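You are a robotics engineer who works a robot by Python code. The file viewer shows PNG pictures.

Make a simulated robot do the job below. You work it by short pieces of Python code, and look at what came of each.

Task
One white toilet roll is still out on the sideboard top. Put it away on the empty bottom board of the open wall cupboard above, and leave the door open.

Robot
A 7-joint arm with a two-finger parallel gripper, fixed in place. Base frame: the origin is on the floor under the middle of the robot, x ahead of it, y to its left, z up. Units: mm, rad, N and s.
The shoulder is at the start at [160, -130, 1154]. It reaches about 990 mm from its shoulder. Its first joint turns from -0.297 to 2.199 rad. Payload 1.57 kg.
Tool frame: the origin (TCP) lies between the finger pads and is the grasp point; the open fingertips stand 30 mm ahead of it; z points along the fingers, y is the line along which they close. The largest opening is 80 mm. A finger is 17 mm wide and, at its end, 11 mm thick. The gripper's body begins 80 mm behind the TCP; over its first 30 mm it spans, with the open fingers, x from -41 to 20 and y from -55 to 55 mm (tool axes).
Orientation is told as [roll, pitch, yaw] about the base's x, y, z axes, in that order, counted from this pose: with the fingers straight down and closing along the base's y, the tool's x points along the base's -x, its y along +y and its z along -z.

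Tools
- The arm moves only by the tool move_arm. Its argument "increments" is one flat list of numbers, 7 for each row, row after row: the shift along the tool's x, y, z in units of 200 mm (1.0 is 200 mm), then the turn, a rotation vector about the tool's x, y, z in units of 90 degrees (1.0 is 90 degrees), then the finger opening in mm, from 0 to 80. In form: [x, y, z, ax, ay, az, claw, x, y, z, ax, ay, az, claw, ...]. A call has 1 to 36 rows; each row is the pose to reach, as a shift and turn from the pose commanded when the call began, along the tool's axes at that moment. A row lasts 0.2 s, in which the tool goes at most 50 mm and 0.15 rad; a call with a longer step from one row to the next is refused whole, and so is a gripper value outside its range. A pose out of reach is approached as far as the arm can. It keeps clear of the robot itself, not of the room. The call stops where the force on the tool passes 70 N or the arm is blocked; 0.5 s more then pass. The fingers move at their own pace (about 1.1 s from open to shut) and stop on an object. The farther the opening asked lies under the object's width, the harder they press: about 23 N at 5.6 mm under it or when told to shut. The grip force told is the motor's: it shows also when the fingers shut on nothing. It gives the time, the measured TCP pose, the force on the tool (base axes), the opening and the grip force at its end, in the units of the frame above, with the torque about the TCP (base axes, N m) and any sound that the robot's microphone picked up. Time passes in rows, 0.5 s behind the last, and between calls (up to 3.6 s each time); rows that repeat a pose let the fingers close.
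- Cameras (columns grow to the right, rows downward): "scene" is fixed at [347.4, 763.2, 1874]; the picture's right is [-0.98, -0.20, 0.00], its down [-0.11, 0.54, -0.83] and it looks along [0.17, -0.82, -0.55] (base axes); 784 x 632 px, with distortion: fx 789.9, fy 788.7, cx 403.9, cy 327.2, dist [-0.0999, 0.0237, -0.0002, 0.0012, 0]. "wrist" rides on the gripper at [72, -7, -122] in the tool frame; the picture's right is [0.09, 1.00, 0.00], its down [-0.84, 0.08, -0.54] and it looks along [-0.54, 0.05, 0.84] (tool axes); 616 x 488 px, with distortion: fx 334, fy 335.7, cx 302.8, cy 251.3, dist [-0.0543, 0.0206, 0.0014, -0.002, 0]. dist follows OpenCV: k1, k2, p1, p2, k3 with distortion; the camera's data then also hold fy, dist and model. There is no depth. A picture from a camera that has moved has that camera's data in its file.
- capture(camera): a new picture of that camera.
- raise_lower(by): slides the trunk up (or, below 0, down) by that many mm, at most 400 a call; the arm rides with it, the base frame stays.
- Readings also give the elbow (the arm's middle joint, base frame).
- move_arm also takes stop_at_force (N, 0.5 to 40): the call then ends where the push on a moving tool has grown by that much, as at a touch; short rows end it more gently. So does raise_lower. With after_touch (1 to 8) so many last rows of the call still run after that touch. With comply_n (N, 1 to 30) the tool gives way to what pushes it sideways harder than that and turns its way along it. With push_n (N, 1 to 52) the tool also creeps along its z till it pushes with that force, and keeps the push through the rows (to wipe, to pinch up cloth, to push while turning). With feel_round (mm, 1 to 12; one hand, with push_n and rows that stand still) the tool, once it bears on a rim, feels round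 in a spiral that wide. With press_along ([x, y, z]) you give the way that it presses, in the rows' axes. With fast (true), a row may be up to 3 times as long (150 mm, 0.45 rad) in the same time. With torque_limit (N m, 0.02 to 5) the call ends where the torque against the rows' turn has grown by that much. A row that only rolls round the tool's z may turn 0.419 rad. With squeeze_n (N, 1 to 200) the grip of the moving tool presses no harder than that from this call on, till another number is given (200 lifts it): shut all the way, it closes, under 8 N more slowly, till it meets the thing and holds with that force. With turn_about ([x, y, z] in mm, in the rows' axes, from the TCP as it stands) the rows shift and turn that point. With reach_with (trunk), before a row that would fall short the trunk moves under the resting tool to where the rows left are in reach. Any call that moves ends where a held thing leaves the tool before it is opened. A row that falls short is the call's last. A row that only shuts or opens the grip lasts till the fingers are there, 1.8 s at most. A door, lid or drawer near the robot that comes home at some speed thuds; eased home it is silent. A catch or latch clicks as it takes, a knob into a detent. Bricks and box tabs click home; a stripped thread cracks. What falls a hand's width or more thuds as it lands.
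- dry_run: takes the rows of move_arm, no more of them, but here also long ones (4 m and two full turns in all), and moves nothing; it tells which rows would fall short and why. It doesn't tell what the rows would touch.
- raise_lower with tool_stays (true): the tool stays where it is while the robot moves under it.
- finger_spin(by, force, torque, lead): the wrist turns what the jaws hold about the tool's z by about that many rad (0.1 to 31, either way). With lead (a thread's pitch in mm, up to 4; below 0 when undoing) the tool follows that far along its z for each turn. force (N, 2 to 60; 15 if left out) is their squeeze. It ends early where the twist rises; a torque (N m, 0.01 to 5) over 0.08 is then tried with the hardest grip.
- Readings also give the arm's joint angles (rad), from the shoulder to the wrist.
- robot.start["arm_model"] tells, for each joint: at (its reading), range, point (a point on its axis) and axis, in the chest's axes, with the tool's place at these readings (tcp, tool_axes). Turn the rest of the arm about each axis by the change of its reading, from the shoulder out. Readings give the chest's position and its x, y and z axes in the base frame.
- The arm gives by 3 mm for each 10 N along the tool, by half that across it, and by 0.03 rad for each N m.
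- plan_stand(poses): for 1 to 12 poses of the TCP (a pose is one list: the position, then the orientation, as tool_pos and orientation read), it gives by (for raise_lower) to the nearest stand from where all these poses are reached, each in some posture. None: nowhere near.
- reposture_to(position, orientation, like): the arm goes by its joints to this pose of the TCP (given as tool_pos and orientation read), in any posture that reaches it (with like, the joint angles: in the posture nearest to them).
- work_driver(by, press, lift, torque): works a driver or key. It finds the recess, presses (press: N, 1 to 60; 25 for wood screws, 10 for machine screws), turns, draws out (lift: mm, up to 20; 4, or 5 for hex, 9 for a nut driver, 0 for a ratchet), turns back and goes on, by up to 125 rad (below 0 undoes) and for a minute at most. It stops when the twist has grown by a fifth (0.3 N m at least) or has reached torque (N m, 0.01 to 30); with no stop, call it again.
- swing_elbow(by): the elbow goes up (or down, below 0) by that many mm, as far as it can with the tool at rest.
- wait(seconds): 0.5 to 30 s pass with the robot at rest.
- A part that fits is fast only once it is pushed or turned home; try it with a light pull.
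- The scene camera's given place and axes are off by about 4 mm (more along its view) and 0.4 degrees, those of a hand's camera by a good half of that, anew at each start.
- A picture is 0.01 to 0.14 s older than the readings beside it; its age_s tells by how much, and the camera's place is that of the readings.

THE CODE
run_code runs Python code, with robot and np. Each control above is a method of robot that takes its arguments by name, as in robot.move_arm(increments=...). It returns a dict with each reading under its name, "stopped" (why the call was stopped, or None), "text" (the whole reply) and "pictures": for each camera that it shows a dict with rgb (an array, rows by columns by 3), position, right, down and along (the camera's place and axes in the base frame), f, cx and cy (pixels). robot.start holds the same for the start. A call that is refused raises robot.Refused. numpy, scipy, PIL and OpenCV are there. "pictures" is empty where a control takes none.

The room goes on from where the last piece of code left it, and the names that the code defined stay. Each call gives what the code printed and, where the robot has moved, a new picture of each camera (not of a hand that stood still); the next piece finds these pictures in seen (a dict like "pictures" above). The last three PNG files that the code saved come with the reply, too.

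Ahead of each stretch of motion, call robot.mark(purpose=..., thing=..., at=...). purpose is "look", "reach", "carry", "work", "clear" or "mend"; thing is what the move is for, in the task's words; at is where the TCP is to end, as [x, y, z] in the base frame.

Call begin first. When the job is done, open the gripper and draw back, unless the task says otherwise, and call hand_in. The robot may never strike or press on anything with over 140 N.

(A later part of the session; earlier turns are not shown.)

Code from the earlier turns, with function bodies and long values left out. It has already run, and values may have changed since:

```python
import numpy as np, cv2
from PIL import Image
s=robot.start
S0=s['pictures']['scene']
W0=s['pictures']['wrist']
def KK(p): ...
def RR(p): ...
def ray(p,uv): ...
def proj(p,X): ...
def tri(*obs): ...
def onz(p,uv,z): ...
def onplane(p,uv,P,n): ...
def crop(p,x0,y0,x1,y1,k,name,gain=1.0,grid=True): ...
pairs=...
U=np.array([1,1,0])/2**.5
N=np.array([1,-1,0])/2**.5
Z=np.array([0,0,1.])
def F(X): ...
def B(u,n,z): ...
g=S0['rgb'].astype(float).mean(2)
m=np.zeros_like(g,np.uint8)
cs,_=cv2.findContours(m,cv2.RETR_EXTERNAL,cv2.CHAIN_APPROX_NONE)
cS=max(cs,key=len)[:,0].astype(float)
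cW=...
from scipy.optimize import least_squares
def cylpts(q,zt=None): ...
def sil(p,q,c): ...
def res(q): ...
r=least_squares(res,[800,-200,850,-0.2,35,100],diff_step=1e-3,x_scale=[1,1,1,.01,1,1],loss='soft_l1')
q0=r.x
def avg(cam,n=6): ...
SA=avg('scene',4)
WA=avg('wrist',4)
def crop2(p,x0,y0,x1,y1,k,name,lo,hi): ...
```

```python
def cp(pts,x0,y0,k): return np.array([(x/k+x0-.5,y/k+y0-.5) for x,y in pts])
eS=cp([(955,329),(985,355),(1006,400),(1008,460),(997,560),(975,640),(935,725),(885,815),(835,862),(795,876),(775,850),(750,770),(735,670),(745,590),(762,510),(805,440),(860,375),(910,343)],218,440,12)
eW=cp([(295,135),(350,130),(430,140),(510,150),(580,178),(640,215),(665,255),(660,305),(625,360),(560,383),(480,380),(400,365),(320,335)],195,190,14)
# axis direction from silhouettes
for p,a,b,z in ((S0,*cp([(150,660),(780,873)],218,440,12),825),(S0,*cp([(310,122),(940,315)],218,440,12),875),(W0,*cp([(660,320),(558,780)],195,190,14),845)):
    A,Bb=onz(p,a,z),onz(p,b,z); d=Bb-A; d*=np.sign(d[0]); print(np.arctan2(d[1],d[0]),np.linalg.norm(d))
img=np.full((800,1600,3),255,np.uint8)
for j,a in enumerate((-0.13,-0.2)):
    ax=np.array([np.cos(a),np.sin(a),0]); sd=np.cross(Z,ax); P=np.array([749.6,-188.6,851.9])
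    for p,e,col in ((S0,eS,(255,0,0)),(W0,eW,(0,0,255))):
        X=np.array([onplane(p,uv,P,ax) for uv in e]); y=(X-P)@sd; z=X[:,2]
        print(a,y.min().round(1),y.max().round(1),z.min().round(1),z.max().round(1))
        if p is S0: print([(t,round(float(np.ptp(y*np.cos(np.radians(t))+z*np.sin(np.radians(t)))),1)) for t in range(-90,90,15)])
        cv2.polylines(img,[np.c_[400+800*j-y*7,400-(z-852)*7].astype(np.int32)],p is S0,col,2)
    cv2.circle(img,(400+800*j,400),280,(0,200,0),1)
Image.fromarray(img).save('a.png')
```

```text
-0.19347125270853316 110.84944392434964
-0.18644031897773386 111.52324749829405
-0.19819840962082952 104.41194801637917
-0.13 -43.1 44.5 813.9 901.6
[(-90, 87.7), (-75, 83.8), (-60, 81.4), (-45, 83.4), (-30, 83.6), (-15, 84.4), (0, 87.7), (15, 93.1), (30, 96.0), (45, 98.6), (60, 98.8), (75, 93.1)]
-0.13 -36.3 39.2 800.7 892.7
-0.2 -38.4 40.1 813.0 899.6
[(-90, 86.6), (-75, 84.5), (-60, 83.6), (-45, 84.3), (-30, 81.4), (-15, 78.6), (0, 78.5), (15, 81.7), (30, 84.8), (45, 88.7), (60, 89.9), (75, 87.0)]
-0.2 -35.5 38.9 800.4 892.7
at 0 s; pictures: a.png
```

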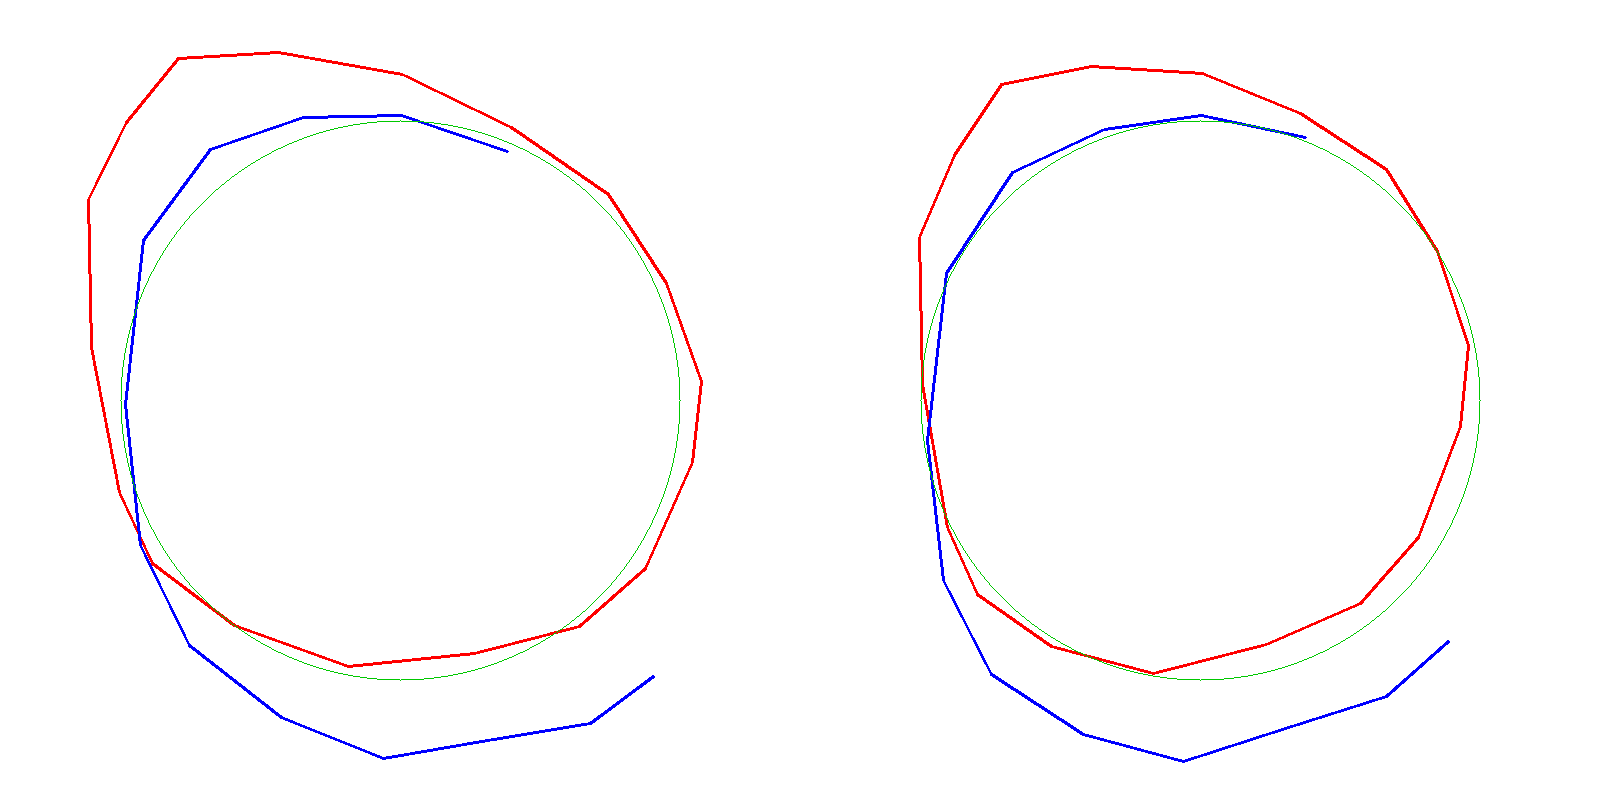

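```python
from scipy.spatial.transform import Rotation as Rot, Slerp
from scipy.interpolate import CubicSpline, PchipInterpolator
print('body corner',tri((S0,(510,282)),(W0,(436,90))))
R0=np.diag([-1.,1,-1])
def Rof(o): return Rot.from_euler('xyz',o).as_matrix()@R0
def Oof(R): return Rot.from_matrix(R@R0.T).as_euler('xyz')
def Rtool(yaw,down_deg,bank=0.):
    return (Rot.from_euler('z',yaw)*Rot.from_euler('x',bank)*Rot.from_euler('y',-np.radians(90-down_deg))).as_matrix()@R0
am=s['arm_model']
def fk(q,chest=np.array([160.6,0.9,1155.])):
    R=np.eye(3);t=np.zeros(3);P=[]
    for i in range(7):
        p=np.array(am['point'][i]);a=np.array(am['axis'][i]);a=a/np.linalg.norm(a)
        P.append(R@p+t+chest)
        Ri=Rot.from_rotvec(a*(q[i]-am['at'][i])).as_matrix()
        t=R@(p-Ri@p)+t;R=R@Ri
    return R@np.array(am['tcp'])+t+chest,R@np.array(am['tool_axes']).T,np.array(P)
cmdP=np.array(s['tool_pos']);cmdR=Rof(s['orientation'])
def rows(poses,P0=None,Rr=None):
    P0=cmdP if P0 is None else P0; Rr=cmdR if Rr is None else Rr
    out=[]
    for P,R,w in poses:
        out+=list(Rr.T@(P-P0)/200)+list(Rot.from_matrix(Rr.T@R).as_rotvec()/(np.pi/2))+[w]
    return [float(x) for x in out]
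def path(keys,n,w,ease=0.7):
    # keys: (P,R) list incl. start; smooth spline, eased timing
    Ps=np.array([k[0] for k in keys]);Rb=keys[0][1]
    rv=np.array([Rot.from_matrix(Rb.T@k[1]).as_rotvec() for k in keys])
    d=np.r_[0,np.cumsum(np.maximum(np.linalg.norm(np.diff(Ps,axis=0),axis=1),300*np.linalg.norm(np.diff(rv,axis=0),axis=1)))]
    Fs=np.c_[Ps@U,Ps@N,Ps[:,2]]
    sp=PchipInterpolator(d,np.c_[Fs,rv])
    tt=np.linspace(0,d[-1],1000);v=sp(tt)
    L=np.r_[0,np.cumsum(np.maximum(np.linalg.norm(np.diff(v[:,:3],axis=0),axis=1),300*np.linalg.norm(np.diff(v[:,3:],axis=0),axis=1)))]
    k=np.arange(n)+.5; r=max(1,min(4,n/3)); vel=np.minimum(1,np.minimum(k/r,(n-k)/r)); sN=np.cumsum(vel)/vel.sum()*L[-1]
    v=sp(np.interp(sN,L,tt))
    return [(B(*x[:3]),Rb@Rot.from_rotvec(x[3:]).as_matrix(),w) for x in v]
def steps(ps):
    P=[cmdP]+[p[0] for p in ps];R=[cmdR]+[p[1] for p in ps]
    return max(np.linalg.norm(P[i+1]-P[i]) for i in range(len(ps))),max(Rot.from_matrix(R[i].T@R[i+1]).magnitude() for i in range(len(ps)))
yaw=-0.192; AX=np.array([np.cos(yaw),np.sin(yaw),0]); END=np.array([749.6,-188.6,852.])
Rg=Rtool(yaw,40)
pre=END-AX*60+Z*22
print(pre,F(pre))
ps=path([(cmdP,cmdR),(np.array([560,-90,1250.]),Rtool(-0.08,65)),(np.array([630,-155,980.]),Rtool(-0.17,45)),(pre,Rg)],22,80)
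print(steps(ps))
r=robot.dry_run(increments=rows(ps)); print(r)
print(robot.plan_stand(poses=[list(pre)+list(Oof(Rg)),list(B(-100,730,1330))+list(Oof(Rtool(-0.78,40))),list(B(150,490,1380))+list(Oof(Rtool(-0.2,40)))]))
```

```text
body corner (array([ 379.57608692,   36.94031973, 1454.93035073]), [3.0, 3.0])
[ 690.70252679 -177.15064853  874.        ] [363.1 613.7 874. ]
(np.float64(39.1444381587809), 0.06092123048715361)
{'stopped': None, 'text': 'every row is in reach', 'every row is in reach': '', 'pictures': {}}
{'stopped': None, 'text': 'by: -300.0', 'by': -300.0, 'pictures': {}}
at 0 s; pictures: scene, wrist
```

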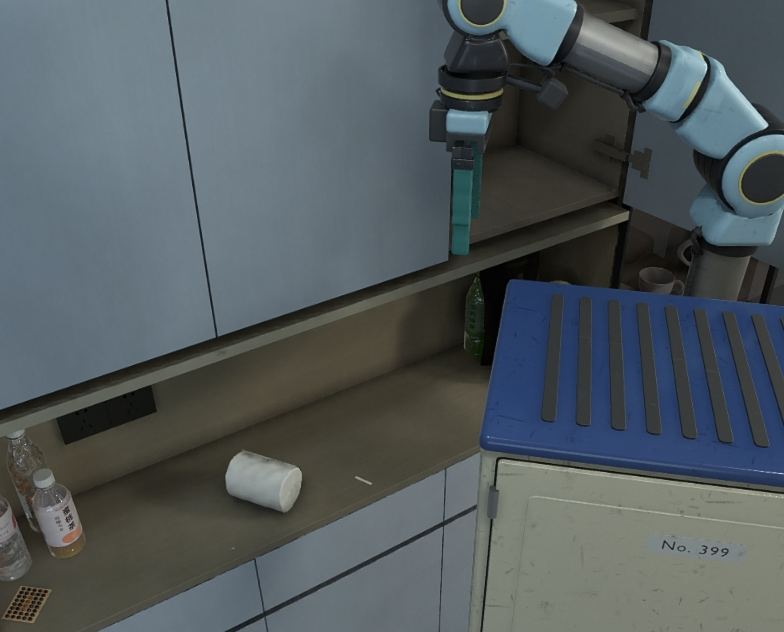

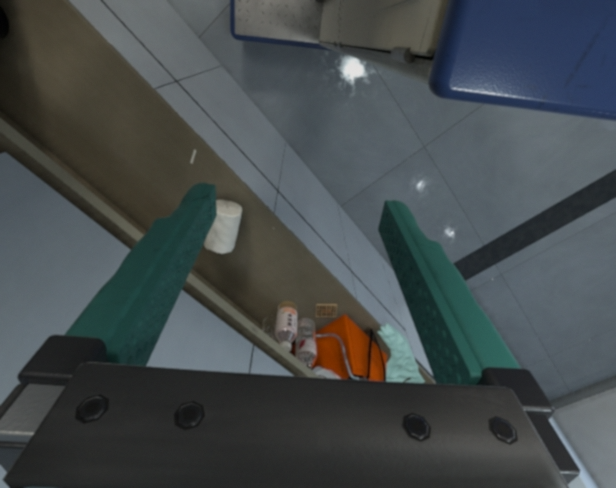

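```python
G=END+AX*45
app=ps[2::4]+[ps[-1],(G,Rg,80)]
def tryroute(name,keys,n=24):
    p2=path([(G,Rg)]+keys,n,80)
    r=robot.dry_run(increments=rows(app+p2)); print(name,len(app),r['text']); return p2
for yw in (0.0,-0.2,-0.5):
  for dn in (20,40,60):
    tryroute((yw,dn),[(B(400,620,920),Rg),(B(340,500,1120),Rtool(-0.2,40)),(B(220,490,1340),Rtool(yw,dn)),(B(-60,500,1370),Rtool(yw-0.1,dn)),(B(-80,650,1355),Rtool(-0.5,40)),(B(-80,730,1325),Rtool(-0.6,40))])
for nm,P,R in (('pre',pre,Rg),('grasp',G,Rg),('place',B(-100,730,1330),Rtool(-0.78,40)),('front',B(-80,500,1370),Rtool(-0.3,40))):
    print(nm,robot.plan_stand(poses=[list(P)+list(Oof(R))])['text'])
```

```text
(0.0, 20) 7 would fall short: row 16, 17, 18, 19, 20, 21, 22, 23, 24, 25, 26, 27, 28, 29, 30, 31 (row 16: joint 4 at its end (1 is at the shoulder); short by 58.0 mm and 0.035 rad; another posture of the arm reaches the last pose; with reach_with the robot looks for a place from which the rows are in reach)
(0.0, 40) 7 would fall short: row 18, 19, 20, 21, 22, 23, 24, 25, 26, 27, 28, 29, 30, 31 (row 18: joint 2, 5, 7 at its end (1 is at the shoulder); short by 49.0 mm and 0.052 rad; another posture of the arm reaches the last pose; with reach_with the robot looks for a place from which the rows are in reach)
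(0.0, 60) 7 would fall short: row 18, 19, 20, 21, 22, 23, 24, 25, 26, 27, 28, 29, 30, 31 (row 18: joint 2 at its end (1 is at the shoulder); short by 28.0 mm and 0.052 rad; another posture of the arm reaches the last pose; with reach_with the robot looks for a place from which the rows are in reach)
(-0.2, 20) 7 would fall short: row 16, 20, 21, 22, 23, 24, 25, 26, 27 (row 16: joint 4 at its end (1 is at the shoulder); short by 57.0 mm and 0.035 rad; another posture of the arm reaches the last pose; with reach_with the robot looks for a place from which the rows are in reach)
(-0.2, 40) 7 would fall short: row 18, 19, 20, 21, 22, 23, 24, 25, 26, 27, 28, 29, 30, 31 (row 18: joint 2 at its end (1 is at the shoulder); short by 33.0 mm and 0.0 rad; another posture of the arm reaches the last pose; with reach_with the robot looks for a place from which the rows are in reach)
(-0.2, 60) 7 would fall short: row 18, 19, 20, 21, 22, 23, 24, 25, 26, 27, 28, 29, 30, 31 (row 18: joint 2 at its end (1 is at the shoulder); short by 12.0 mm and 0.017 rad; another posture of the arm reaches the last pose; with reach_with the robot looks for a place from which the rows are in reach)
(-0.5, 20) 7 would fall short: row 18, 19, 20, 21, 22, 23, 24, 25, 26, 27, 28, 29, 30, 31 (row 18: joint 2, 4 at its end (1 is at the shoulder); short by 25.0 mm and 0.052 rad; another posture of the arm reaches the last pose; with reach_with the robot looks for a place from which the rows are in reach)
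(-0.5, 40) 7 would fall short: row 18, 19, 20, 21, 22, 23, 24, 25, 26, 27, 28, 29, 30, 31 (row 18: joint 1, 2 at its end (1 is at the shoulder); short by 21.0 mm and 0.017 rad; another posture of the arm reaches the last pose; with reach_with the robot looks for a place from which the rows are in reach)
(-0.5, 60) 7 would fall short: row 19, 20, 21, 22, 23, 24, 25, 26, 27, 28, 29, 30, 31 (row 19: joint 2 at its end (1 is at the shoulder); short by 53.0 mm and 0.122 rad; another posture of the arm reaches the last pose; with reach_with the robot looks for a place from which the rows are in reach)
pre by: 0.0
grasp by: 0.0
place by: 0.0
front by: 0.0
at 0 s; pictures: scene, wrist
```

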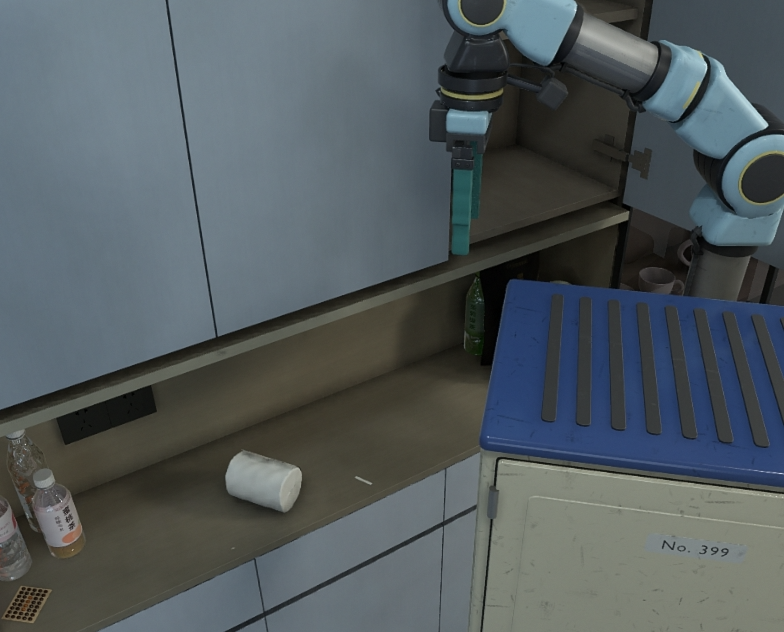

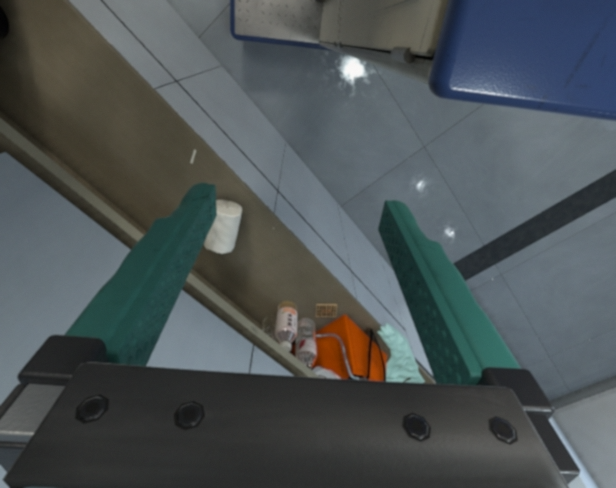

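```python
def go(ps,**kw):
    global cmdP,cmdR
    r=robot.move_arm(increments=rows(ps),**kw); print(r['text'])
    if r['stopped'] is None: cmdP,cmdR=ps[-1][0].copy(),ps[-1][1].copy()
    else: cmdP,cmdR=np.array(r['tool_pos']),Rof(r['orientation'])
    return r
p1=END-AX*135+Z*(40+300)
print(p1,F(p1))
ps=path([(cmdP,cmdR),(np.array([540,-100,1370.]),Rtool(-0.1,65)),(p1,Rg)],13,80)
print(steps(ps)); d=robot.dry_run(increments=rows(ps))['text']; print(d)
if d.startswith('every'):
    robot.mark(purpose='reach',thing='white toilet roll',at=[float(x) for x in G])
    r=go(ps)
    if r['stopped'] is None:
        r=robot.raise_lower(by=-300); print(r['text'])
        cmdP=cmdP-Z*300
```

```text
[ 617.08068527 -162.8389592  1192.        ] [ 321.2  551.5 1192. ]
(np.float64(43.78556829074211), 0.10335425398038192)
every row is in reach
clock: 3.6
tool_pos: [616.6, -163.6, 1192.7]
orientation: [-0.002, -0.878, -0.189]
contact_force: [0.0, -0.5, 0.1]
wrist_torque: [0.01, 0.01, -0.01]
width: 80.0
grasp_force: 0.0
joint angles: [1.127, -0.178, 1.033, 2.431, -0.401, -0.075, 0.574]
elbow: [167.9, -69.5, 1554.3]
joints allow a turn about the tool's z of: [4.014, -4.538]
trunk travel left (down, up): [-729.0, 61.0]
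chest position: [160.7, 0.9, 1155.0]
chest axes: [[1.0, 0.0, -0.0003], [0.0, 1.0, -0.0002], [0.0003, 0.0002, 1.0]]
clock: 7.8
tool_pos: [617.9, -164.7, 893.4]
orientation: [-0.002, -0.878, -0.189]
contact_force: [0.3, -0.1, -0.9]
wrist_torque: [0.03, 0.01, -0.03]
width: 80.0
grasp_force: 0.0
joint angles: [1.115, -0.176, 1.021, 2.428, -0.398, -0.07, 0.569]
elbow: [165.6, -70.8, 1255.3]
trunk travel left (down, up): [-429.0, 361.0]
chest position: [159.4, 1.1, 854.1]
chest axes: [[1.0, 0.0, -0.0003], [0.0, 1.0, -0.0002], [0.0003, 0.0002, 1.0]]
at 8 s; pictures: scene, wrist
```

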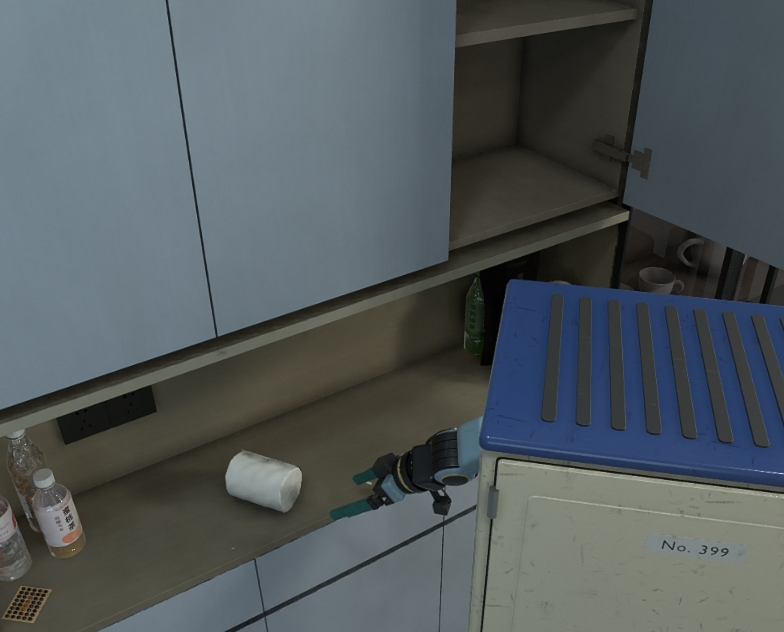

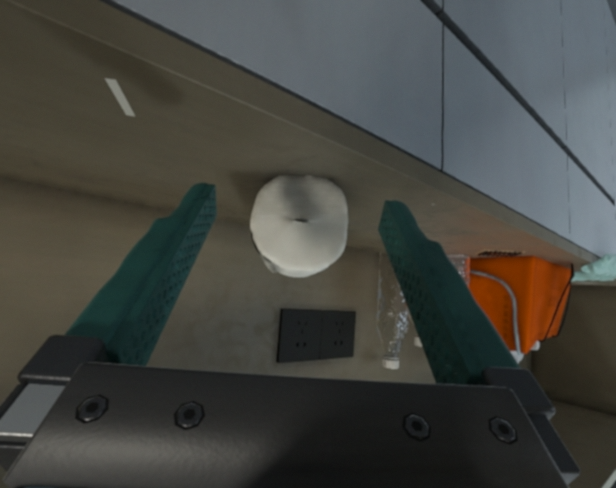

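```python
S1=avg('scene',3); W1=avg('wrist',4)
print({k:v for k,v in W1.items() if k!='rgb'})
crop2(W1,235,160,365,290,8,'a.png',30,190)
crop2(W1,90,60,230,250,5,'b.png',10,150)
crop2(W1,360,150,480,270,7,'c.png',10,150)
```

```text
{'position': array([ 479.6, -144.2,  916. ]), 'right': array([ 0.1306,  0.9888, -0.0721]), 'down': array([0.1342, 0.0545, 0.9895]), 'along': array([ 0.9823, -0.1389, -0.1256]), 'f': 334.0, 'cx': 302.8, 'cy': 251.3, 'fy': 335.7, 'dist': array([-0.0543,  0.0206,  0.0014, -0.002 ,  0.    ]), 'model': 'radial', 'age_s': 0.05}
at 8 s; pictures: a.png, b.png, c.png
```

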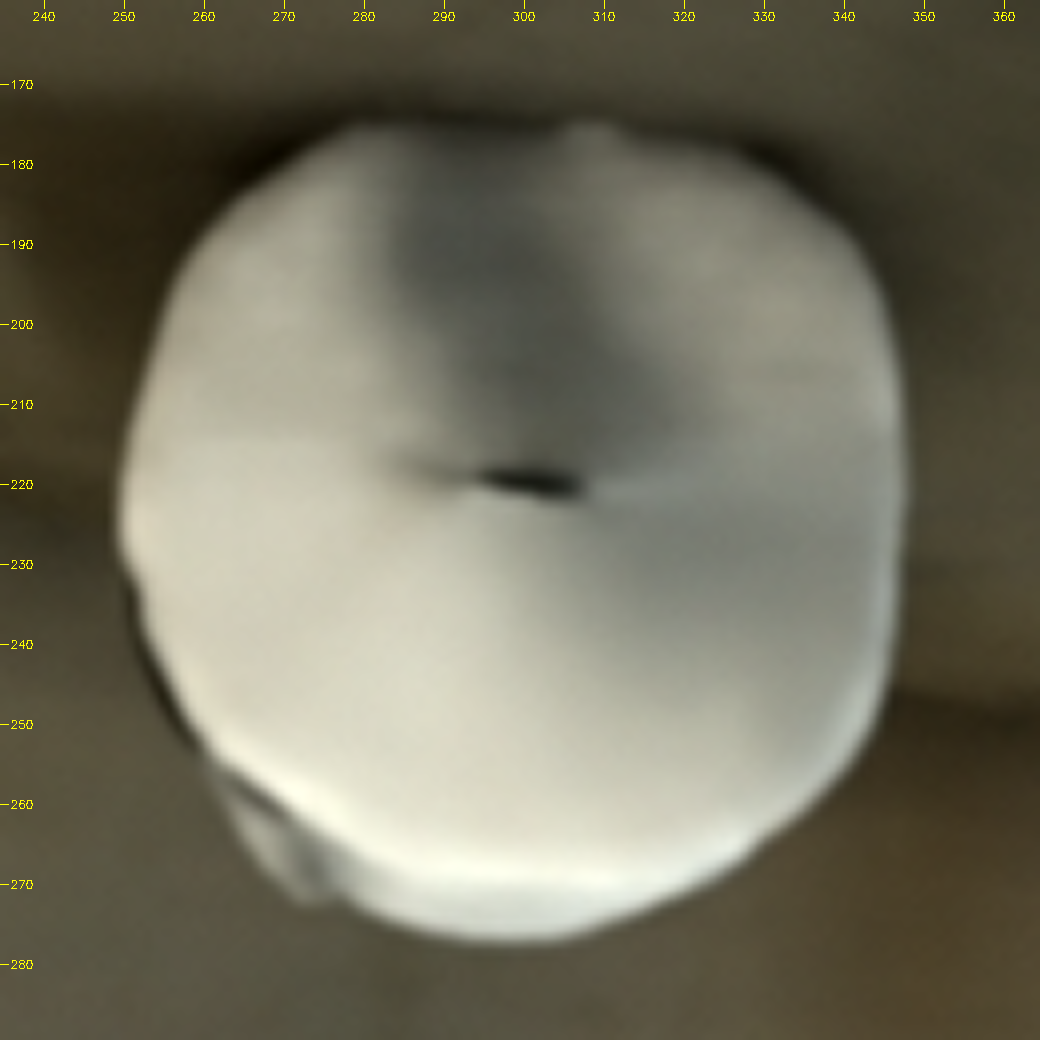

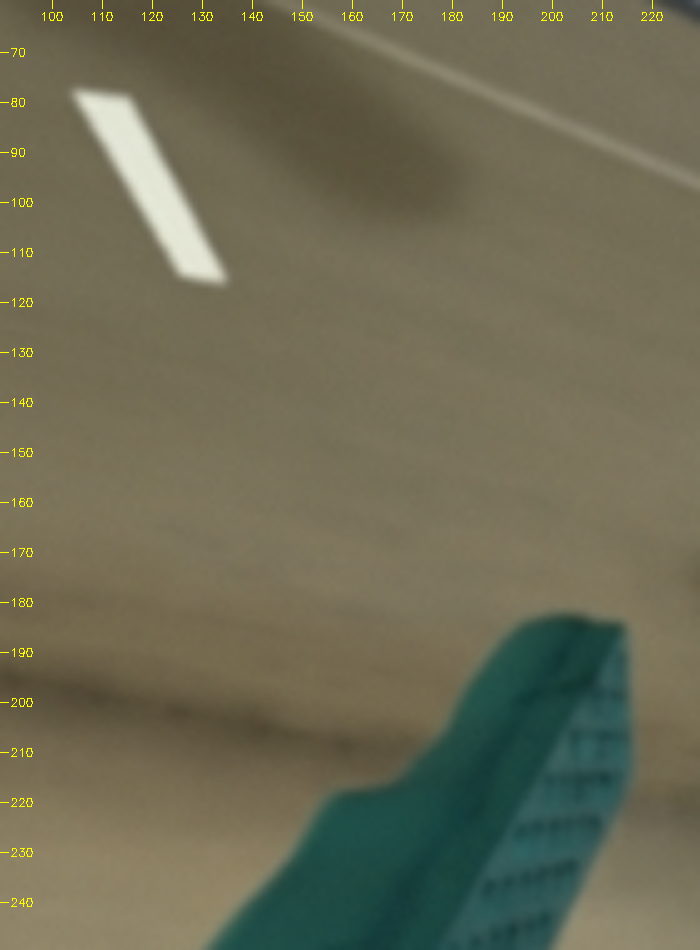

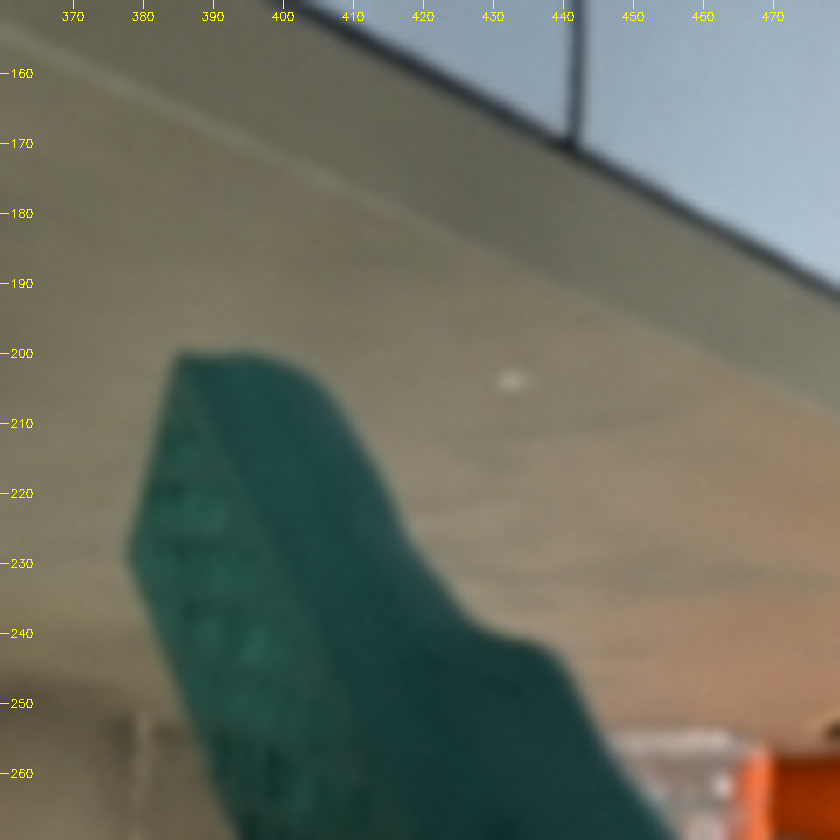

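```python
T1=(np.array([617.9,-164.7,893.4]),Rof([-0.002,-0.878,-0.189]))
feat={'stick a':[(0,(355,476.5)),(1,(191,162.5)),(2,(130.3,115.5))],
'stick b':[(0,(371,483.5)),(1,(194.7,149.3)),(2,(109.8,78.3))],
'speck':[(0,(232.5,547.8)),(1,(273,227.5)),(2,(432.7,204))],
'cross1':[(0,(264.3,613.5)),(1,(277.7,190.3)),(2,(442.5,15))],
'cross2':[(0,(443.5,523)),(1,(176,80.7))],
'card':[(0,(27,604)),(1,(326,310)),(2,(500,253.5))],
'doorcorner':[(0,(448,260)),(1,(5,152))],
'door gap':[(0,(216.5,336.5)),(1,(253.5,344))],
'gap top':[(0,(254,558)),(2,(441.5,170.5))]}
cams=[S0,W0,W1]
for k,v in feat.items():
    X,e=tri(*[(cams[i],uv) for i,uv in v]); print(k,X.round(1),F(X),e)
    if len(v)==3: X,e=tri(*[(cams[i],uv) for i,uv in v[1:]]); print('   wrist only',X.round(1),e)
def adj(p,x):
    q=dict(p);R=RR(p);Uu,_,Vt=np.linalg.svd(R);R=Uu@Vt;q['position']=p['position']+R@x[:3];R=R@Rot.from_rotvec(x[3:6]).as_matrix()
    q['right'],q['down'],q['along']=R.T;return q
X0=np.array([tri(*[(cams[i],uv) for i,uv in v])[0] for v in feat.values()])
def resb(x):
    c=[adj(S0,x[:6]),adj(W0,x[6:12]),adj(W1,x[6:12])];X=x[12:].reshape(-1,3);o=[]
    for j,v in enumerate(feat.values()):
        for i,uv in v:o+=list((proj(c[i],X[j])[0]-uv)/0.6)
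    o+=[(X[0,2]-X[2,2]),(X[5,2]-X[2,2]),X[3,2]-X[4,2],X[6,2]-X[7,2]]
    return np.r_[o,x[:3]/3,x[3:6]/.005,x[6:9]/1.7,x[9:12]/.003]
rb=least_squares(resb,np.r_[np.zeros(12),X0.ravel()],x_scale='jac');xb=rb.x;print(xb[:12].round(4),np.std(rb.fun))
for k,X in zip(feat,xb[12:].reshape(-1,3)):print(k,F(X))
e1=cp([(350,124),(450,122),(560,124),(610,122),(640,138),(740,152),(800,190),(860,243),(888,310),(905,410),(908,490),(900,610),(886,700),(860,755),(810,812),(740,855),(620,888),(500,883),(400,860),(320,822),(210,756),(175,700),(145,620),(118,540),(120,470),(140,385),(170,285),(200,235),(270,175)],235,160,8)
for nm,x in (('raw',np.zeros(12)),('adj',xb)):
    Sa,Wa,Wb=adj(S0,x[:6]),adj(W0,x[6:12]),adj(W1,x[6:12])
    def endfit(y):
        nrm=np.array([np.cos(y[1])*np.cos(y[2]),np.sin(y[1])*np.cos(y[2]),np.sin(y[2])]);X=np.array([onplane(Wb,uv,END+AX*y[0],nrm) for uv in e1]);return X
    def rese(y):
        X=endfit(y);o=[]
        for p,e,b in ((Sa,eS,.3),(Wa,eW,.5)):
            h=proj(p,X).astype(np.float32);o+=[cv2.pointPolygonTest(h,(float(a),float(c)),True)+b for a,c in e]
        return o
    re=least_squares(rese,[1,-.19,0.01],diff_step=1e-2,x_scale=[1,.01,.01]);X=endfit(re.x);print(nm,re.x,np.std(re.fun))
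    SD=np.cross(Z,AX);y=(X-END)@SD;z=X[:,2];print(y.min(),y.max(),z.min(),z.max())
    print([(t,round(float(np.ptp(y*np.cos(np.radians(t))+z*np.sin(np.radians(t)))),1)) for t in range(-90,90,10)])
    for uv,xx in (((214.7,184.3),8.5),((385,200),8.5),((216,215),-8.5),((378,229),-8.5),((177,249),8.5),((416,269),8.5)):
        print(uv,(T1[1].T@(onplane(Wb,uv,T1[0]+T1[1][:,0]*xx,T1[1][:,0])-T1[0])).round(1))
crop2(W1,0,150,616,420,3,'a.png',0,130)
```

```text
stick a [ 653.3 -281.4  815. ] [262.9 660.9 815. ] [3.4, 3.4, 0.8]
   wrist only [ 649.  -279.5  817.8] [0.6, 0.6]
stick b [ 619.5 -270.1  813.9] [247.1 629.  813.9] [3.3, 3.4, 0.4]
   wrist only [ 615.7 -268.1  816.6] [0.8, 0.8]
speck [815.9 -66.1 817.8] [530.2 623.7 817.8] [2.6, 3.6, 2.2]
   wrist only [811.3 -66.9 820.1] [1.9, 1.9]
cross1 [778.7 -67.6 640.2] [502.8 598.4 640.2] [3.4, 1.7, 3.3]
   wrist only [776.6 -67.2 640.3] [2.0, 2.0]
cross2 [ 491.1 -358.1  640.4] [ 94.1 600.5 640.4] [3.3, 3.3]
card [1101.2  120.7  819.6] [864.  693.3 819.6] [2.0, 4.3, 2.9]
   wrist only [1096.   118.3  822.2] [2.9, 2.9]
doorcorner [ 501.9 -357.4 1255.6] [ 102.2  607.6 1255.6] [3.0, 3.0]
door gap [ 783.9  -69.  1259. ] [ 505.6  603.1 1259. ] [1.2, 1.2]
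gap top [781.3 -66.  798. ] [505.8 599.1 798. ] [1.8, 1.8]
[ 1.1509e+00 -3.1020e-01 -2.6270e-01 -2.1000e-03  3.9000e-03 -0.0000e+00
  2.3480e-01 -1.4560e-01  1.7900e+00  2.0000e-03  4.1000e-03 -1.2000e-03] 0.40577261096677514
stick a [263.3 652.6 819.2]
stick b [248.  620.3 819. ]
speck [527.9 618.5 818.9]
cross1 [500.3 592.8 642.5]
cross2 [ 94.2 593.7 642.6]
card [860.9 687.4 819.3]
doorcorner [ 105.9  596.8 1260.9]
door gap [ 503.1  595.8 1261. ]
gap top [501.4 594.2 798.5]
raw [-1.12061217 -0.15404466 -0.02675064] 1.0535922902294226
-40.02877996896362 41.95393545543388 816.2318721808753 896.9381210549386
[(-90, 80.7), (-80, 81.0), (-70, 82.6), (-60, 84.0), (-50, 86.0), (-40, 86.6), (-30, 85.3), (-20, 84.0), (-10, 83.0), (0, 82.0), (10, 83.2), (20, 85.8), (30, 87.5), (40, 87.6), (50, 87.1), (60, 86.8), (70, 85.0), (80, 82.6)]
(214.7, 184.3) [  8.5 -43.2  31.6]
(385, 200) [ 8.5 40.8 30.6]
(216, 215) [ -8.5 -43.4  32.4]
(378, 229) [-8.5 41.1 31.7]
(177, 249) [  8.5 -42.8 -27.1]
(416, 269) [  8.5  39.4 -28. ]
adj [-8.10880223 -0.17359589 -0.03984352] 0.3042490061571035
-37.582862029752135 41.89770978483719 818.4434259902932 896.5118222474235
[(-90, 78.1), (-80, 78.5), (-70, 80.0), (-60, 81.5), (-50, 83.5), (-40, 84.0), (-30, 82.8), (-20, 81.5), (-10, 80.5), (0, 79.5), (10, 80.6), (20, 83.1), (30, 84.6), (40, 84.7), (50, 84.1), (60, 83.9), (70, 82.0), (80, 79.7)]
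(214.7, 184.3) [  8.5 -41.9  32. ]
(385, 200) [ 8.5 41.5 31.4]
(216, 215) [ -8.5 -42.2  33.1]
(378, 229) [-8.5 41.9 32.7]
(177, 249) [  8.5 -41.6 -26.3]
(416, 269) [  8.5  39.8 -27.1]
at 8 s; pictures: a.png
```

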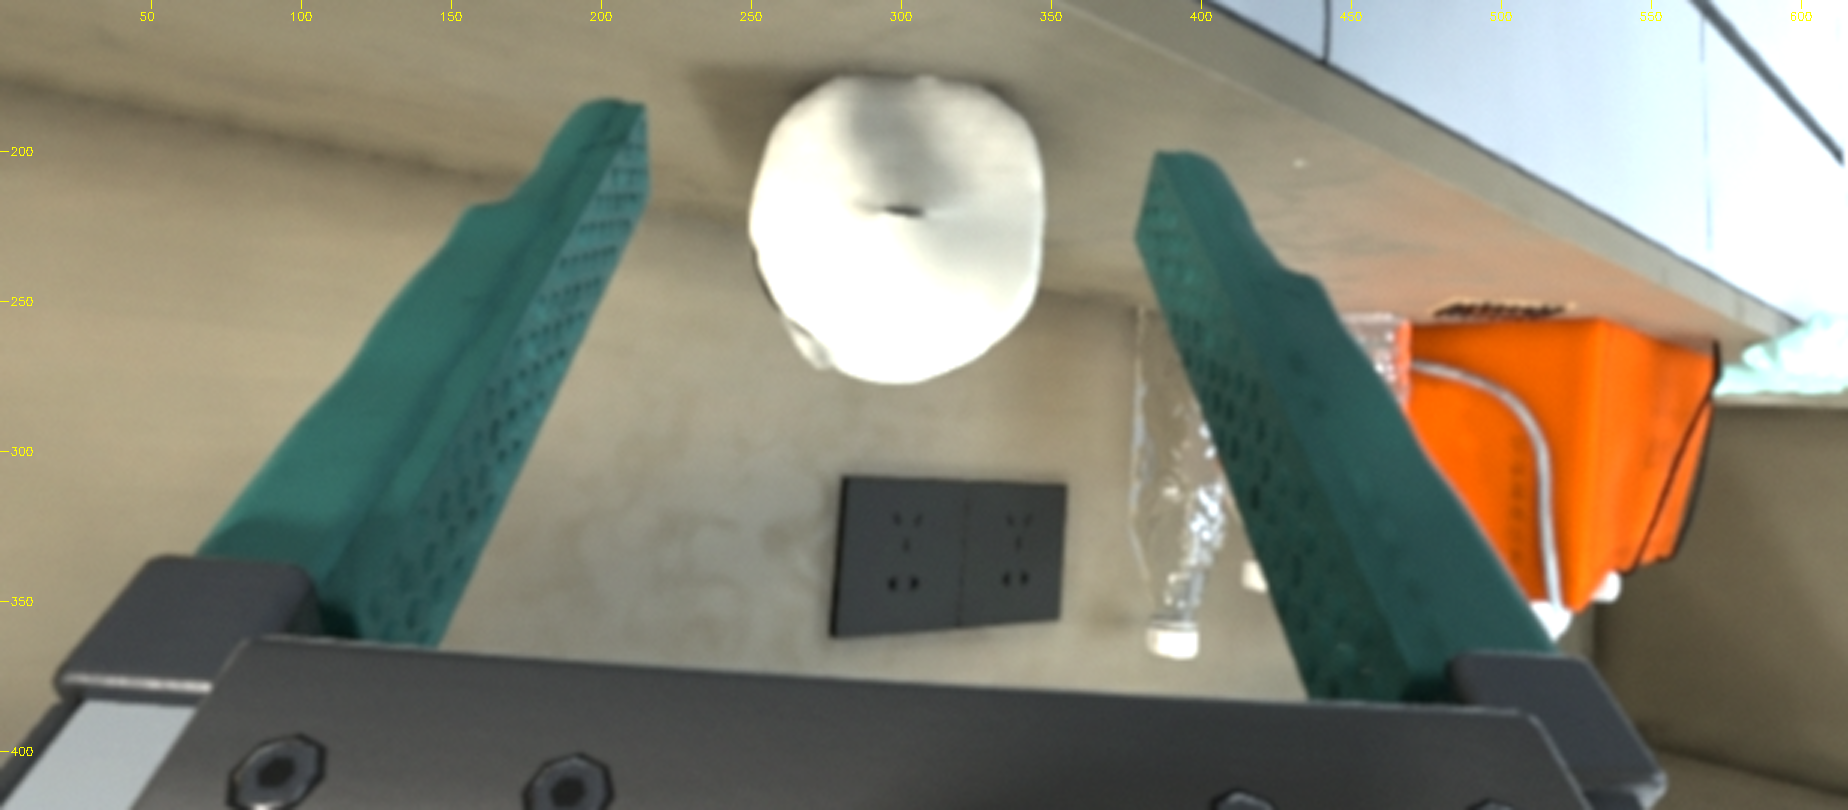

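```python
from scipy.ndimage import map_coordinates, gaussian_filter
Sa,Wa,Wb=adj(SA,xb[:6]),adj(WA,xb[6:12]),adj(W1,xb[6:12])
XE=X.copy(); CE=(XE.max(0)+XE.min(0))/2; print(CE)
bS=cp([(150,660),(250,697),(400,738),(550,795),(680,835),(760,864),(105,590),(88,450),(110,360),(150,262),(200,200),(270,152)],218,440,12)
bW=cp([(655,340),(628,470),(600,600),(568,740),(545,820),(500,878),(385,900),(290,885),(170,830),(122,760)],195,190,14)
b1=cp([(360,908),(420,932),(500,943),(570,938),(650,910)],235,160,8)
def prism(y):
    ax=np.array([np.cos(y[0]),np.sin(y[0]),y[3]]);return np.vstack([XE,CE+(XE-CE)*y[2]+ax*y[1]])
def resp(y):
    o=[]
    for p,e,b in ((Sa,bS,.3),(Wa,bW,.5),(Wb,b1,0)):
        h=cv2.convexHull(proj(p,prism(y)).astype(np.float32));o+=[cv2.pointPolygonTest(h,(float(a),float(c)),True)+b for a,c in e]
    return o
rp=least_squares(resp,[-.19,110,1,0.02],diff_step=3e-3,x_scale=[.01,1,.01,.01]);print(rp.x,np.round(rp.fun,1))
for p,nm,box in ((Sa,'a.png',(210,430,320,530)),(Wa,'b.png',(180,180,270,270)),(Wb,'c.png',(235,160,365,290))):
    im=crop(p,*box,8,nm,1.1)
    for a,b in proj(p,prism(rp.x)): cv2.circle(im,(int((a-box[0]+.5)*8),int((b-box[1]+.5)*8)),3,(255,0,0),-1)
    Image.fromarray(im).save(nm)
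```

```text
[ 742.42512106 -184.95853403  857.47762412]
[-1.91841812e-01  1.10086183e+02  1.00960927e+00  6.28326745e-04] [-0.2 -0.1  0.6  0.   0.3  0.1 -0.7 -0.   0.5  0.2  0.6  1.2 -0.  -0.1
 -0.1  0.1  0.2 -0.1 -0.6 -0.8 -0.7 -0.4  0.1 -0.2 -0.2 -0.   0.1]
at 8 s; pictures: a.png, b.png, c.png
```

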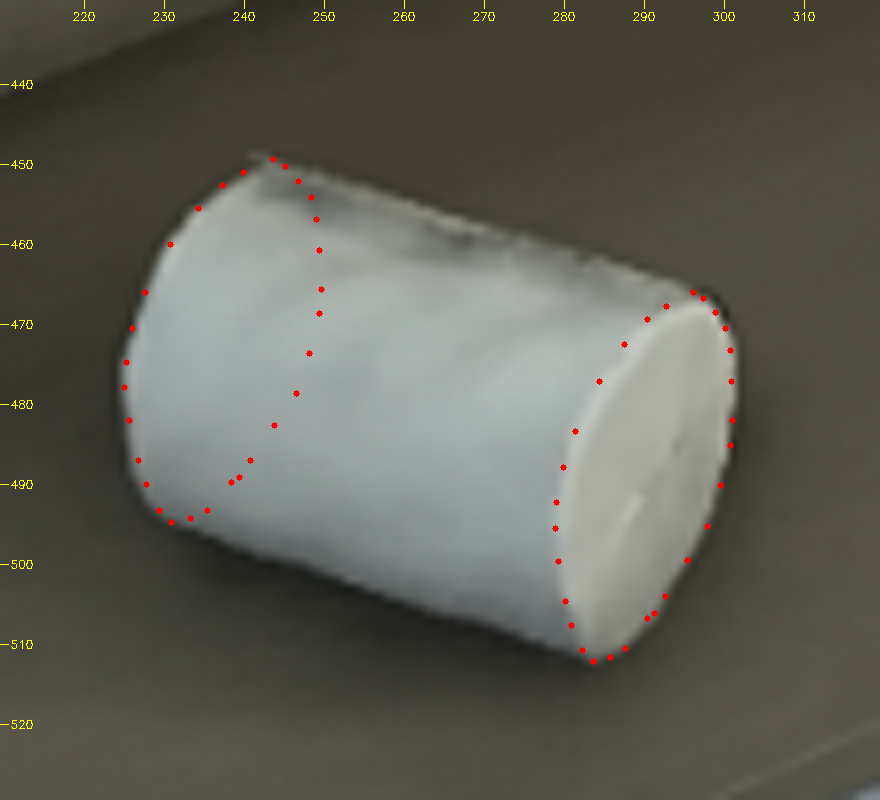

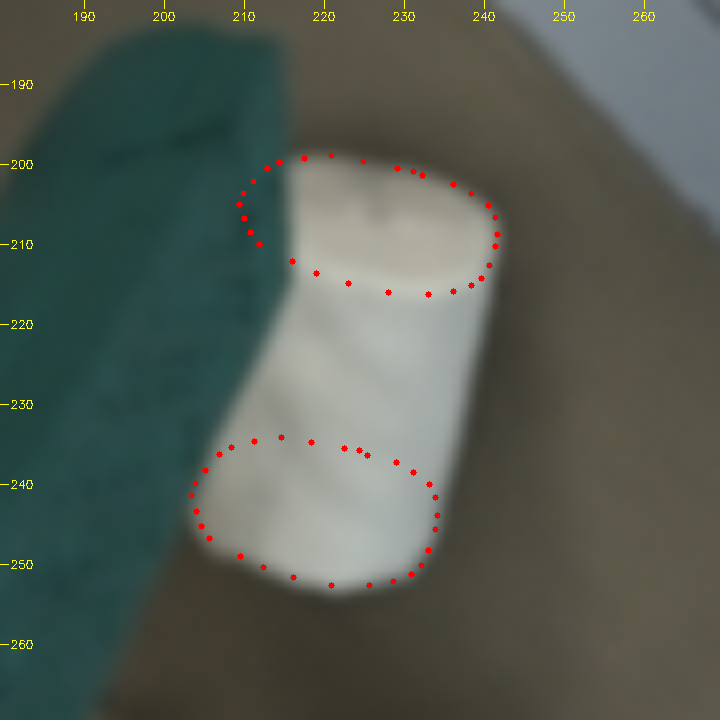

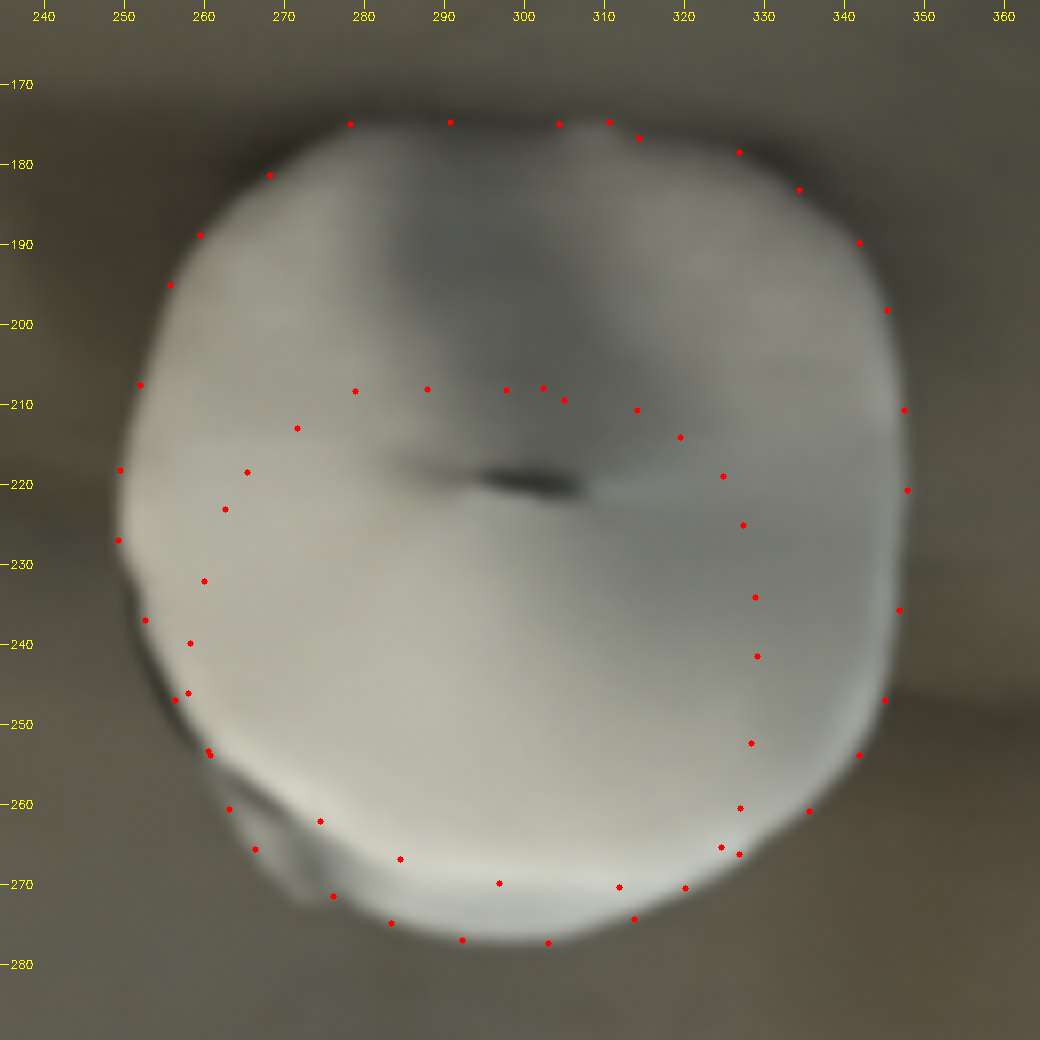

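```python
G=CE+AX*48; G[2]=858
robot.mark(purpose='reach',thing='white toilet roll',at=[float(x) for x in G])
p2=CE+AX*22+Z*52+SD*0.8
ps=path([(cmdP,cmdR),(CE-AX*40+Z*52,Rg),(p2,Rg)],7,80); print(steps(ps),p2)
r=go(ps)
T2=(np.array(r['tool_pos']),Rof(r['orientation'])); print((T2[0]-CE)@SD)
W2=adj(avg('wrist',4),xb[6:12])
box=(150,0,450,260)
im=crop(W2,*box,4,'a.png',1.2)
for a,b in proj(W2,prism(rp.x)): cv2.circle(im,(int((a-box[0]+.5)*4),int((b-box[1]+.5)*4)),3,(255,0,0),-1)
Image.fromarray(im).save('a.png')
```

```text
(np.float64(32.115235673867495), 1.0605909013531079e-16) [ 764.17351926 -188.37132992  909.47762412]
clock: 11.5
tool_pos: [764.9, -191.4, 910.2]
orientation: [-0.002, -0.874, -0.191]
contact_force: [0.5, -0.8, 0.3]
wrist_torque: [-0.03, 0.02, 0.0]
width: 80.0
grasp_force: 0.0
joint angles: [0.862, 0.346, 0.962, 1.993, 1.627, -0.38, -1.689]
elbow: [288.1, -228.1, 1225.1]
joints allow a turn about the tool's z of: [4.712, -1.222]
trunk travel left (down, up): [-429.0, 361.0]
chest position: [159.5, 0.9, 854.2]
chest axes: [[1.0, 0.0, -0.0005], [0.0, 1.0, 0.0], [0.0005, 0.0, 1.0]]
-2.0343880271862895
at 12 s; pictures: scene, wrist, a.png
```

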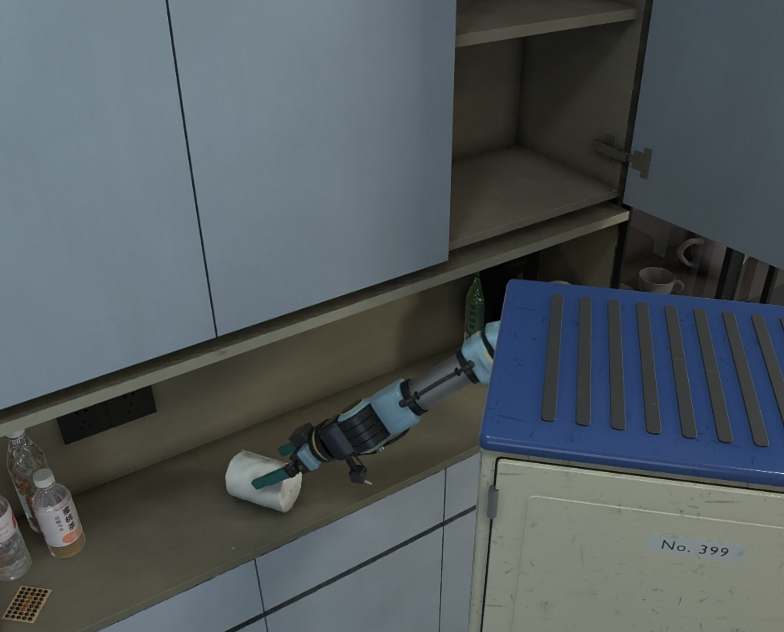

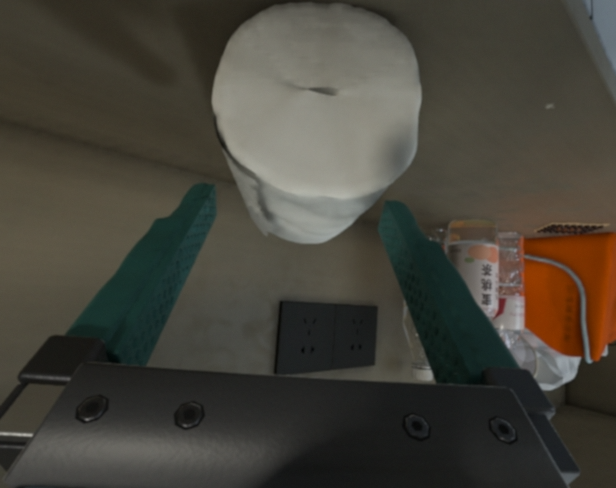

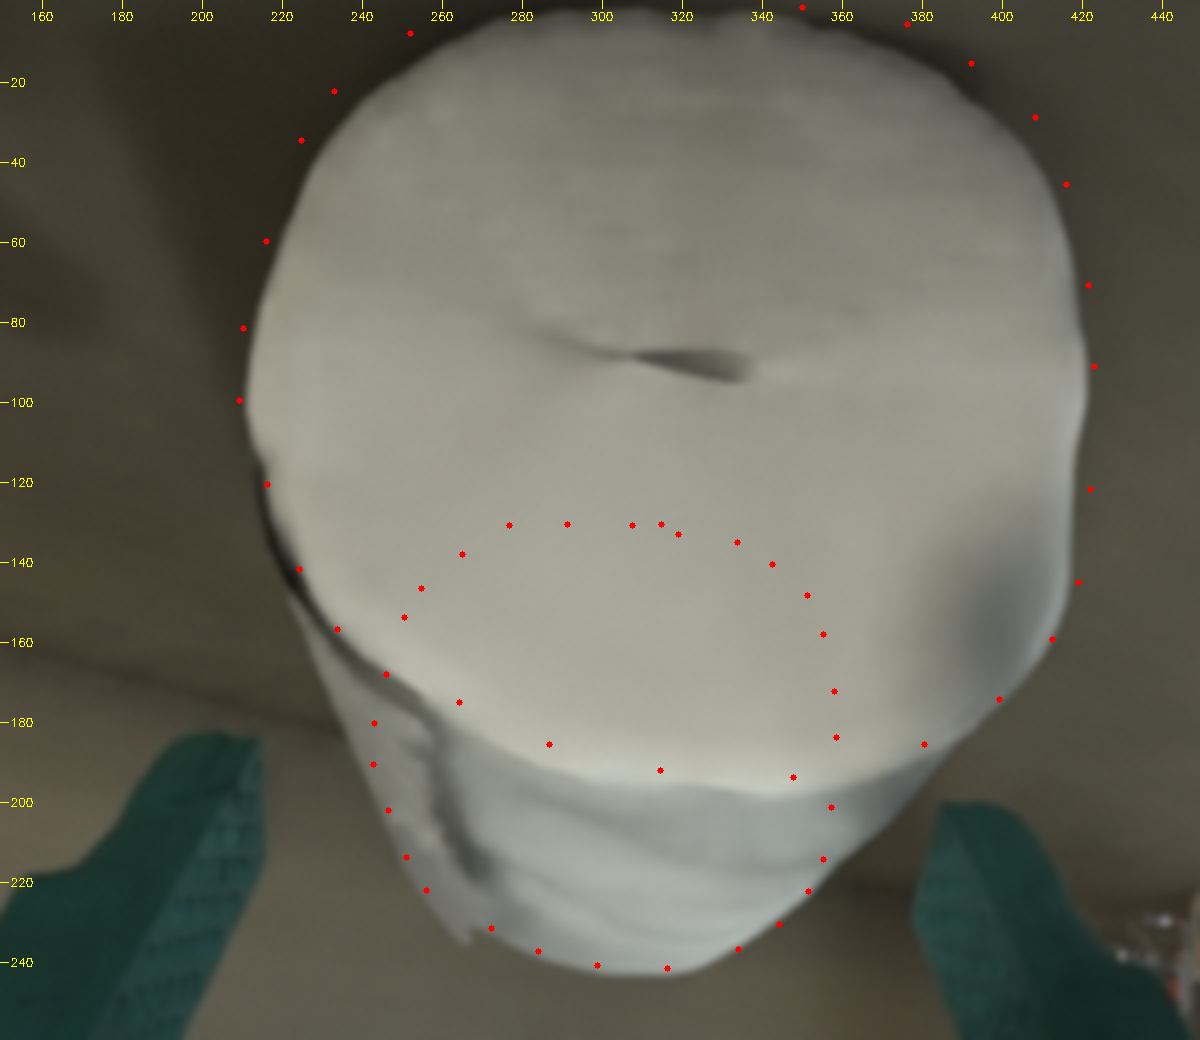

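```python
cmdP=T2[0].copy()
G=CE+AX*50; G[2]=857
ps=path([(cmdP,cmdR),(CE+AX*34+Z*43,Rg),(G,Rg)],8,80); print(steps(ps),G)
print(robot.dry_run(increments=rows(ps))['text'])
r=go(ps,stop_at_force=7)
T3=(np.array(r['tool_pos']),Rof(r['orientation'])); print((T3[0]-CE)@SD,(T3[0]-CE)@AX)
W3=adj(avg('wrist',3),xb[6:12])
box=(100,0,500,400)
im=crop(W3,*box,3,'a.png',1.2)
for a,b in proj(W3,prism(rp.x)): cv2.circle(im,(int((a-box[0]+.5)*3),int((b-box[1]+.5)*3)),3,(255,0,0),-1)
Image.fromarray(im).save('a.png')
```

```text
(np.float64(11.449299925160396), 7.080775598343693e-18) [ 791.50634874 -194.49966025  857.        ]
every row is in reach
clock: 15.2
tool_pos: [791.9, -192.2, 857.6]
orientation: [-0.002, -0.874, -0.191]
contact_force: [-0.4, -1.0, -0.5]
wrist_torque: [0.06, 0.0, -0.01]
width: 80.0
grasp_force: 0.0
joint angles: [0.766, 0.497, 0.895, 1.974, 1.319, -0.449, -1.445]
elbow: [333.6, -256.2, 1197.2]
joints allow a turn about the tool's z of: [5.411, -4.014]
trunk travel left (down, up): [-429.0, 361.0]
chest position: [159.5, 0.9, 854.2]
chest axes: [[1.0, 0.0, -0.0005], [0.0, 1.0, 0.0], [0.0005, 0.0, 1.0]]
2.332520489289449 49.94759076647808
at 15 s; pictures: scene, wrist, a.png
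```

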